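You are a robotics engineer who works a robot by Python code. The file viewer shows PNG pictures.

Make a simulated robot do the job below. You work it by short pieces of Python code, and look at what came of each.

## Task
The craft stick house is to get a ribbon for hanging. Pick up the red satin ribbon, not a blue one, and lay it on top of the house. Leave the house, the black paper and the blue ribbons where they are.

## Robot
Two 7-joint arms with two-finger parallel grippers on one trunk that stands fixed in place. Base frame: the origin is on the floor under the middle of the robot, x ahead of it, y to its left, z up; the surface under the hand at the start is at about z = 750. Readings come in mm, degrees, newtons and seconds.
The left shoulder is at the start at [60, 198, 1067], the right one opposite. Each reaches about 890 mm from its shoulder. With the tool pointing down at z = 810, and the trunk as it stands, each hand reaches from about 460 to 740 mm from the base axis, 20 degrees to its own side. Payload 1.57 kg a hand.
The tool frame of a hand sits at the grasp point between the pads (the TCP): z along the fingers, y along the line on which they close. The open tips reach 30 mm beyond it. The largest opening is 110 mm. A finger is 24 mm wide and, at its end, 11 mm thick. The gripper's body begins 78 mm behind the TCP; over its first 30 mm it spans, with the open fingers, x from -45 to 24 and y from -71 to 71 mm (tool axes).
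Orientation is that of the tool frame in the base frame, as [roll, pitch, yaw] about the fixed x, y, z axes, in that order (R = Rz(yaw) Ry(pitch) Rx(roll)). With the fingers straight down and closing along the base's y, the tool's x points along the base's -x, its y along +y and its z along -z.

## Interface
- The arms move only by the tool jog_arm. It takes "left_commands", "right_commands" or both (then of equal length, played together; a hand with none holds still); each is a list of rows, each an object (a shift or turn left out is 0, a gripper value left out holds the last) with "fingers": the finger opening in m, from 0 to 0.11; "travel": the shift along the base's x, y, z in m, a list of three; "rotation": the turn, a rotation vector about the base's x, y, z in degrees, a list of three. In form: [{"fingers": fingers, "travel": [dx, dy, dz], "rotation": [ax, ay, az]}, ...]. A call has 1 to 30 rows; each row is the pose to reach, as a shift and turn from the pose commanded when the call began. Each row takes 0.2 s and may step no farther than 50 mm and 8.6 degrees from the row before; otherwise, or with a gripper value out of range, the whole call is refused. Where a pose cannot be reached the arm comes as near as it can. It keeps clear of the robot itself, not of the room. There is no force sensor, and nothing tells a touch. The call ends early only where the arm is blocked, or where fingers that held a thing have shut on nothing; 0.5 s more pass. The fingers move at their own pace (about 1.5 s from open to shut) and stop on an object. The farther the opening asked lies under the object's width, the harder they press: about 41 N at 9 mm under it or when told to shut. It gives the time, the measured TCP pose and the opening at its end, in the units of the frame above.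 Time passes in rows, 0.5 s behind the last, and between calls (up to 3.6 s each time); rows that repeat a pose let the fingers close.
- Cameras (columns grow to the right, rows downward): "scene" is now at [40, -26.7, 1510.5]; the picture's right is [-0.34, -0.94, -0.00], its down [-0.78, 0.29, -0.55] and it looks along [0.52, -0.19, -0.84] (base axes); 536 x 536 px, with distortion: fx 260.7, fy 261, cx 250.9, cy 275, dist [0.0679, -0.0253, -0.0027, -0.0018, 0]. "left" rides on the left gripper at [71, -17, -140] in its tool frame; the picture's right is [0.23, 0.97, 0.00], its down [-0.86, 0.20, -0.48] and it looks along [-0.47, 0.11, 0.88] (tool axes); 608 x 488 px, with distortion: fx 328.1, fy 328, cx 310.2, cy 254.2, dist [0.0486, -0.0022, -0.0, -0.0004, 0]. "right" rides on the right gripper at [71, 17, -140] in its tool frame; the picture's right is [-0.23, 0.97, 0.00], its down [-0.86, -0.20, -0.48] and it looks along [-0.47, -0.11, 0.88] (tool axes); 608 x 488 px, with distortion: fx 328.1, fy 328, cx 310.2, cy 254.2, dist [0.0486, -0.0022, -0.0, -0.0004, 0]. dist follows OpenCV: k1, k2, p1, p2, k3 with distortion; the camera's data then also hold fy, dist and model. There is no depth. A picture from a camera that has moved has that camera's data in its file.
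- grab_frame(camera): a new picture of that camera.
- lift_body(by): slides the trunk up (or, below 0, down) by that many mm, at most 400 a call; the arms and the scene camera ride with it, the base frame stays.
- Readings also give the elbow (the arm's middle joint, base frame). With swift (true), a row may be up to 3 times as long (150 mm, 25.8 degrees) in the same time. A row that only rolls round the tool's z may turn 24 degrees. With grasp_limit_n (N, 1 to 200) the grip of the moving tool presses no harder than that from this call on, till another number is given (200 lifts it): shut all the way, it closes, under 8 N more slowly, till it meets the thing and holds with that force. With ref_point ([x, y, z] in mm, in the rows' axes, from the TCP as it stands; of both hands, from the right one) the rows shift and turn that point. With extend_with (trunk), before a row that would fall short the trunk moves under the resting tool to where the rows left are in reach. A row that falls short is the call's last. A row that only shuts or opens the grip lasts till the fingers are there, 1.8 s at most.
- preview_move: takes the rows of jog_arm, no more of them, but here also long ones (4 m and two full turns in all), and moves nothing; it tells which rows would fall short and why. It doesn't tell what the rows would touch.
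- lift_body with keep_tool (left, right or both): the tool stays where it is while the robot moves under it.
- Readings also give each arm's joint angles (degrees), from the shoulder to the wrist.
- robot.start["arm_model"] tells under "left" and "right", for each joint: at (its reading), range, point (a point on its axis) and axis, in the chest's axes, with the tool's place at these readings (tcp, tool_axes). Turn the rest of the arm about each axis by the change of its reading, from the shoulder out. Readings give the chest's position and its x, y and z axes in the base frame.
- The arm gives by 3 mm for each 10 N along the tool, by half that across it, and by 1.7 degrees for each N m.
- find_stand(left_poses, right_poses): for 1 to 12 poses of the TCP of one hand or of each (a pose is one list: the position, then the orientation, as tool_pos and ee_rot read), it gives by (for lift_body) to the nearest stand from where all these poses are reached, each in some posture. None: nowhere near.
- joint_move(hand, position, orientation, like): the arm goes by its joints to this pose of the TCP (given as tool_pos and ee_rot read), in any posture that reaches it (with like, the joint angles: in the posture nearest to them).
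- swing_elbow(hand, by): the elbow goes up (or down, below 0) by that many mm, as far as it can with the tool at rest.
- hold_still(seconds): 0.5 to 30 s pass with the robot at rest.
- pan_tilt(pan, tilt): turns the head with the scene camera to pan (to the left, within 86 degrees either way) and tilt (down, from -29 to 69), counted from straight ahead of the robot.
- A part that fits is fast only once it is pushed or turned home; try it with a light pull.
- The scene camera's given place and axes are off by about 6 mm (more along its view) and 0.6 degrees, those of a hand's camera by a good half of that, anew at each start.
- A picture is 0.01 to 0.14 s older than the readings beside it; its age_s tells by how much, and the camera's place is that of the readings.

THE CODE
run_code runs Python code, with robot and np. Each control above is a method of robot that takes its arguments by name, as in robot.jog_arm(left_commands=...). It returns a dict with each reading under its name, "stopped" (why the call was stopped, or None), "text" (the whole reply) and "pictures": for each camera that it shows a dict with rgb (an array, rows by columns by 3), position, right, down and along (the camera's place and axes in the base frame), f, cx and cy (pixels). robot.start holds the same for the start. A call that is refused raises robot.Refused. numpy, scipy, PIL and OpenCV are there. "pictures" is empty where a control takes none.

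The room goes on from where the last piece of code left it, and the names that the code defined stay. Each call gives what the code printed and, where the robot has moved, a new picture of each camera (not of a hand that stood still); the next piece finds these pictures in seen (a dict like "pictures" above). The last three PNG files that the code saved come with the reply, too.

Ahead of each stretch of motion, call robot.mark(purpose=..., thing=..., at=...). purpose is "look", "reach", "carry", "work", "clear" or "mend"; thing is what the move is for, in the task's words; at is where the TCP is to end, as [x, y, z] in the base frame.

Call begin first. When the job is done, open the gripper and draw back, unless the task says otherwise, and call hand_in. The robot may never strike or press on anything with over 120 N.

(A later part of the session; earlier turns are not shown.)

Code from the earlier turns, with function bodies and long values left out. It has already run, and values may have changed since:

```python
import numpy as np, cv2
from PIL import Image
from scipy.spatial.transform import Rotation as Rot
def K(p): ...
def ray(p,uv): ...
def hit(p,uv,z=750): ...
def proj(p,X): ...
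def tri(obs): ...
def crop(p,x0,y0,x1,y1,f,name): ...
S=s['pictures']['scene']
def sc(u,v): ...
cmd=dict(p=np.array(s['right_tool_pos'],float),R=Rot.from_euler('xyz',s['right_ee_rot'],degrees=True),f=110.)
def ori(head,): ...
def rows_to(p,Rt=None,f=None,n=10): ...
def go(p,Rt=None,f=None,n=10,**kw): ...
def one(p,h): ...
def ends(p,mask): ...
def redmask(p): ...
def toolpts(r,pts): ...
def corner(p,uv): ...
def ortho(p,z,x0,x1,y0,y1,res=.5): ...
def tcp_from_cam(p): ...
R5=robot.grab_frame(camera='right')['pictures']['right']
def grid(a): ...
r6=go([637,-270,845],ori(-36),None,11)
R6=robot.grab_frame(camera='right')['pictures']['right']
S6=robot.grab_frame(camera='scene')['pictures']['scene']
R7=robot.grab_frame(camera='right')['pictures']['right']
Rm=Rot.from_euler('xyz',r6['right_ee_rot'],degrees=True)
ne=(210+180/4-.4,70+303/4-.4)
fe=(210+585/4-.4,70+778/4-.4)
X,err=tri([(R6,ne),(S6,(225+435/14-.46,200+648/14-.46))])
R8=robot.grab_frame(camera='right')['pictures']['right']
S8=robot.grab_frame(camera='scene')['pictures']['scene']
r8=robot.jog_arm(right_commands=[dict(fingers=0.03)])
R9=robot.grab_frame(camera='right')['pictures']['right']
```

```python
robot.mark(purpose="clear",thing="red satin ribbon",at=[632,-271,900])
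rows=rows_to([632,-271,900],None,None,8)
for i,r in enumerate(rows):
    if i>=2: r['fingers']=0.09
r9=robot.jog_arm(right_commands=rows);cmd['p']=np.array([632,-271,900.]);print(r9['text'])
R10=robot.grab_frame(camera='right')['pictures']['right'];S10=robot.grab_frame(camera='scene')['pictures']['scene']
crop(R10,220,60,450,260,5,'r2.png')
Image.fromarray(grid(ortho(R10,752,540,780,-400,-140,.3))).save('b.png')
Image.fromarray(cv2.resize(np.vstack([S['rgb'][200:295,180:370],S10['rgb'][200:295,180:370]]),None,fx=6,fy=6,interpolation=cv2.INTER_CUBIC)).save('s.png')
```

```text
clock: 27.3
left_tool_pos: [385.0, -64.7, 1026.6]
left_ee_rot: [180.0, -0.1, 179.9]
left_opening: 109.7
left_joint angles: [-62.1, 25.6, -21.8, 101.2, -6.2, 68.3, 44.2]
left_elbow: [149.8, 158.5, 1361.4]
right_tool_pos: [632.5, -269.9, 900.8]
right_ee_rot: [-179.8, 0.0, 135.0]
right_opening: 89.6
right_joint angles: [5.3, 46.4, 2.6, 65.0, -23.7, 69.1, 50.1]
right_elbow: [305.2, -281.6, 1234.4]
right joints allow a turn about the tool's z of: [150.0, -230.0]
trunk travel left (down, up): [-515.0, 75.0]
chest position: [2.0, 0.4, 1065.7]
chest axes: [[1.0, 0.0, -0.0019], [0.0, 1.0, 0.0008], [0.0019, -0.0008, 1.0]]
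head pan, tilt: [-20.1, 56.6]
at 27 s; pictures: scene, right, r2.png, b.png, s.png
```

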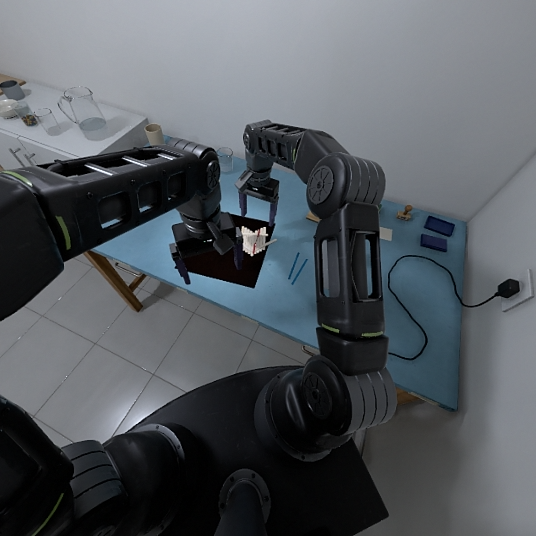

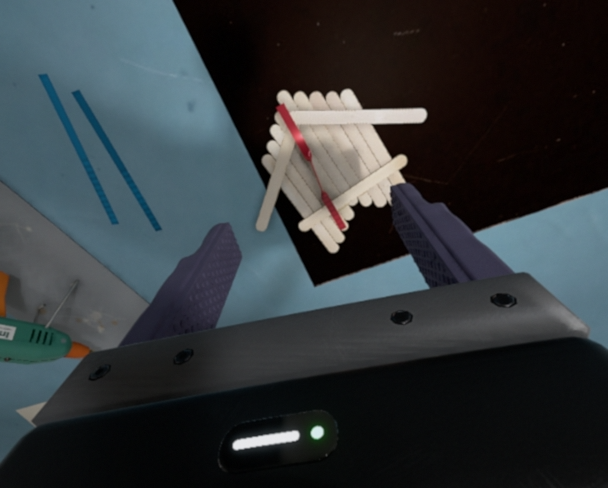

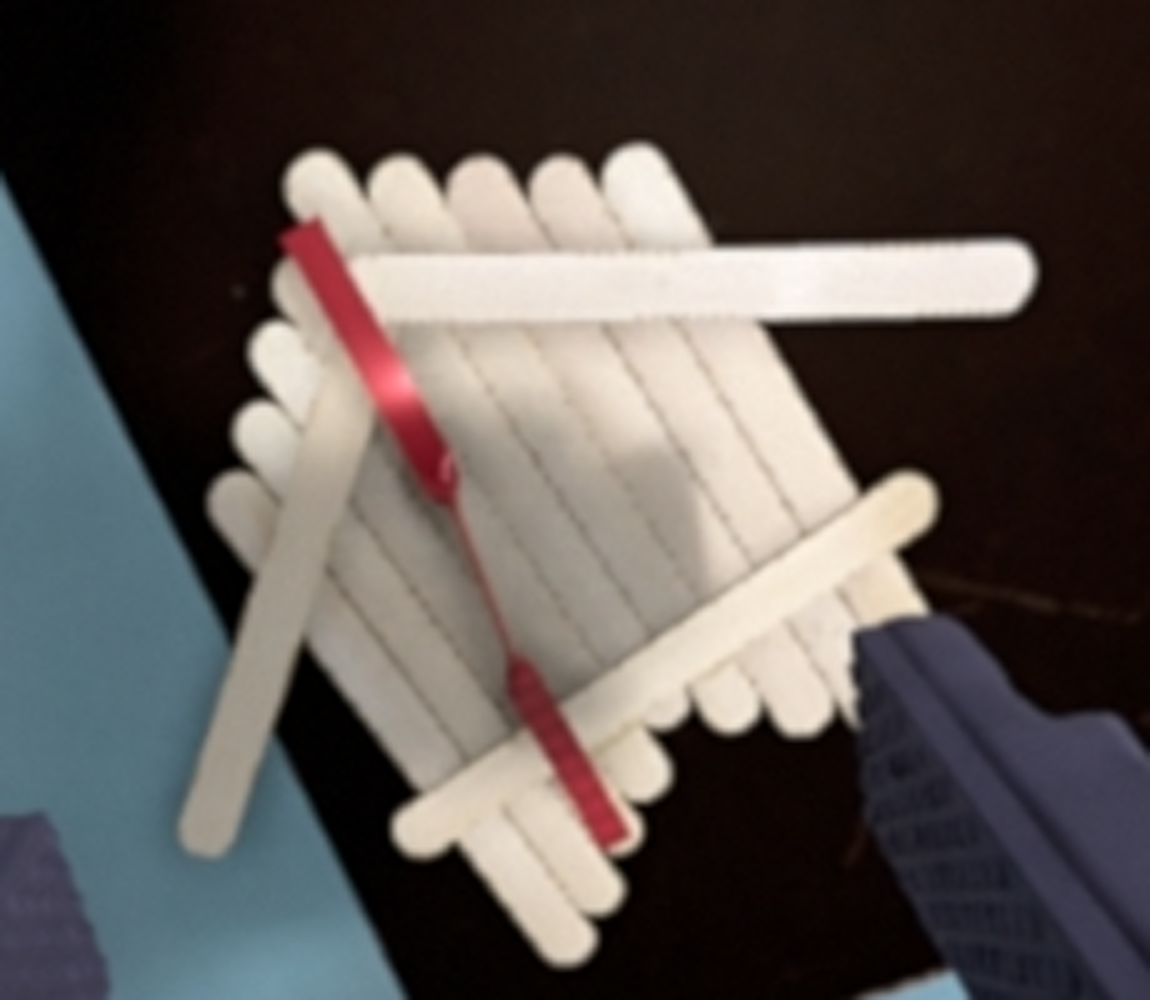

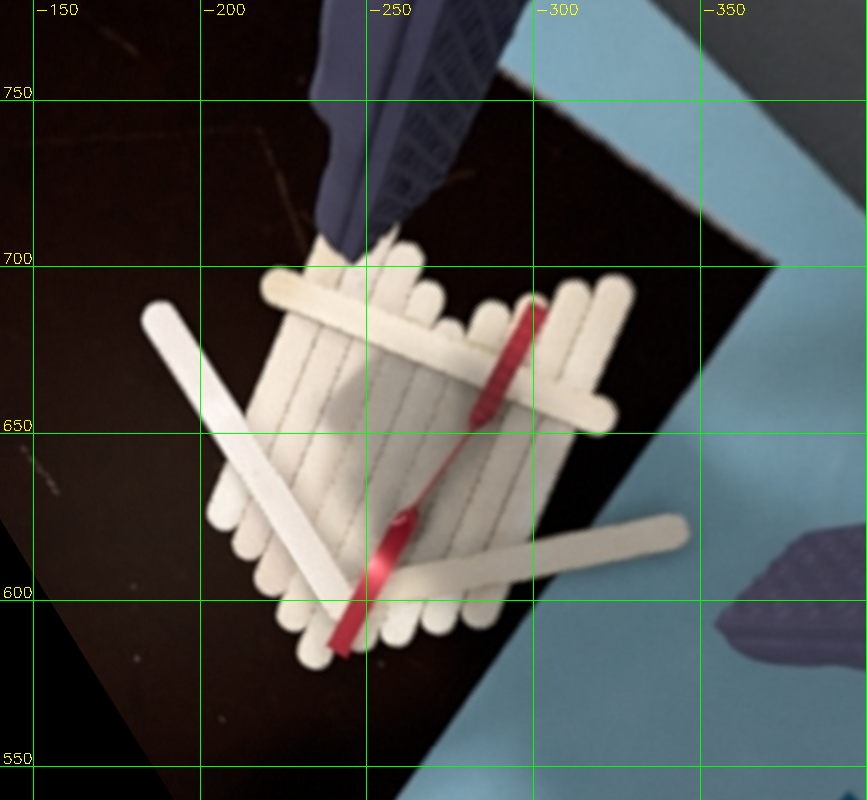

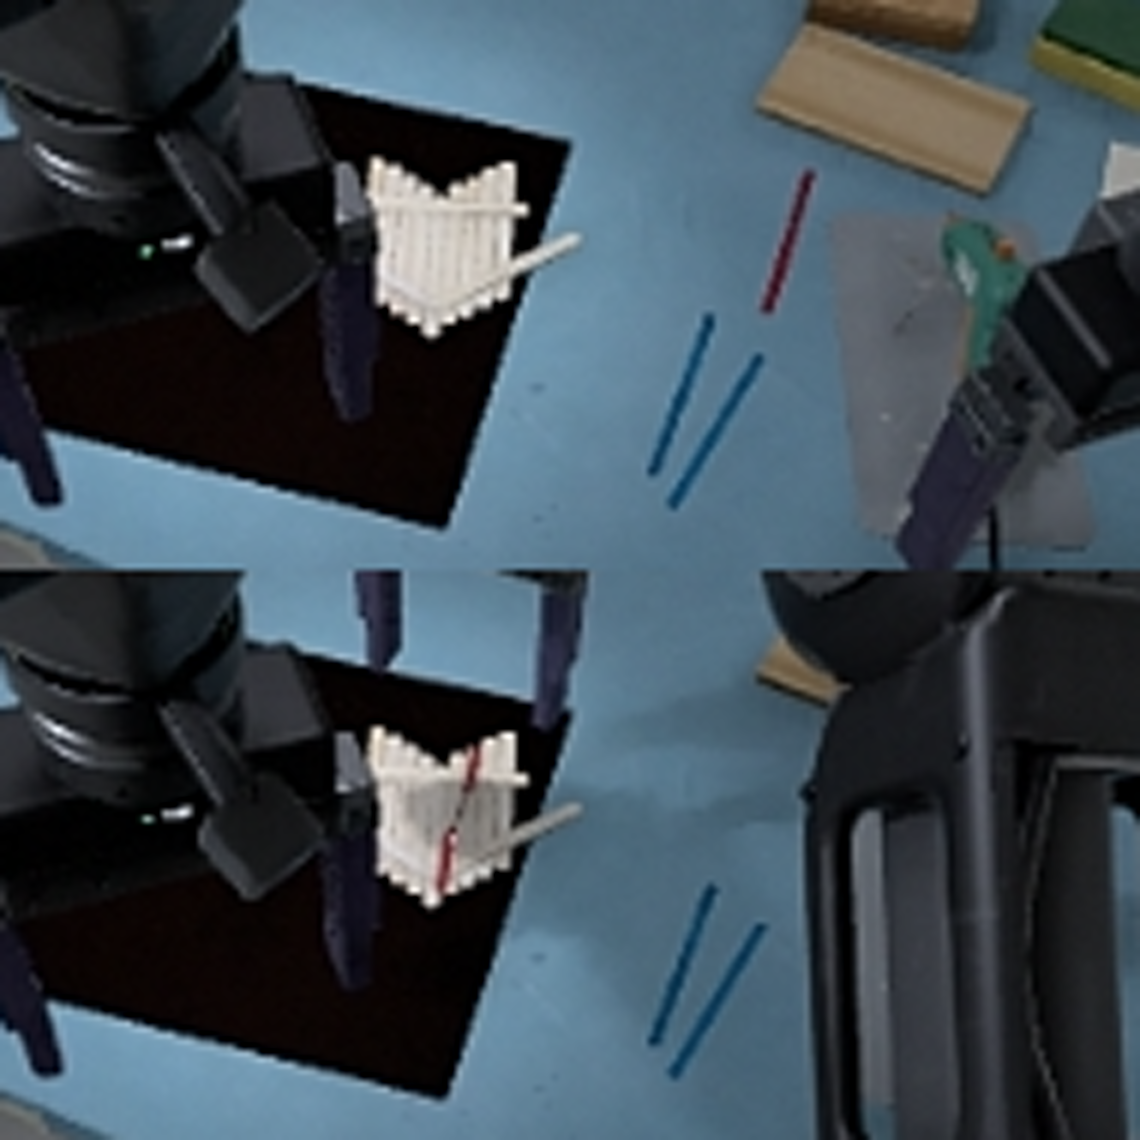

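```python
g=robot.grab_frame(camera='right');R11=g['pictures']['right']
crop(R11,220,60,450,260,5,'r2.png')
def cen(p):
    a=p['rgb'][60:260,220:450].astype(int);m=(a[...,0]-a[...,1]>50);ys,xs=np.nonzero(m);return xs.mean(),ys.mean(),m.sum()
print(cen(R10),cen(R11))
```

```text
(np.float64(86.96662693682956), np.float64(97.47079856972586), np.int64(839)) (np.float64(86.69125), np.float64(96.89875), np.int64(800))
at 27 s; pictures: r2.png
```

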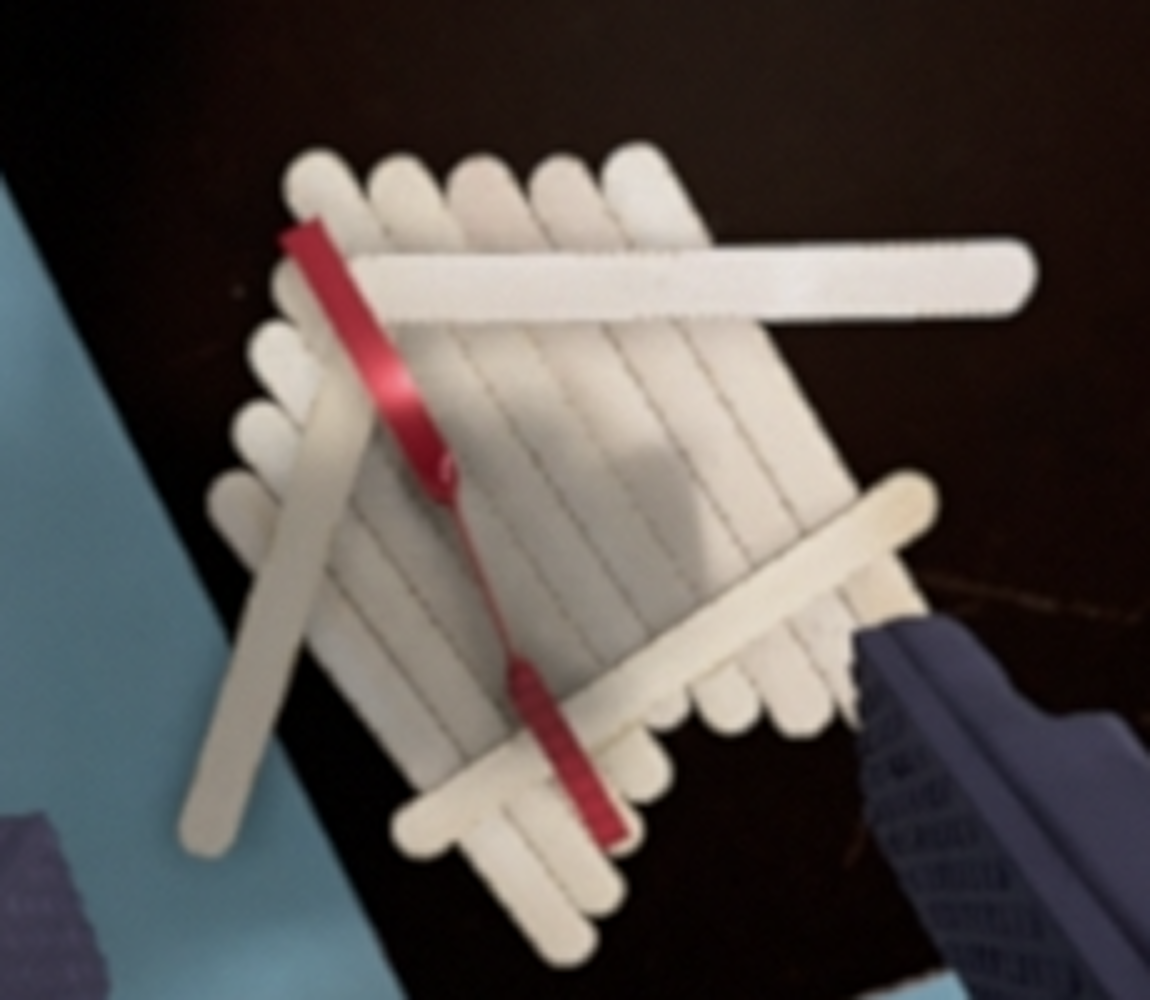

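Request:
hand_in()

```text
Handed in.
```

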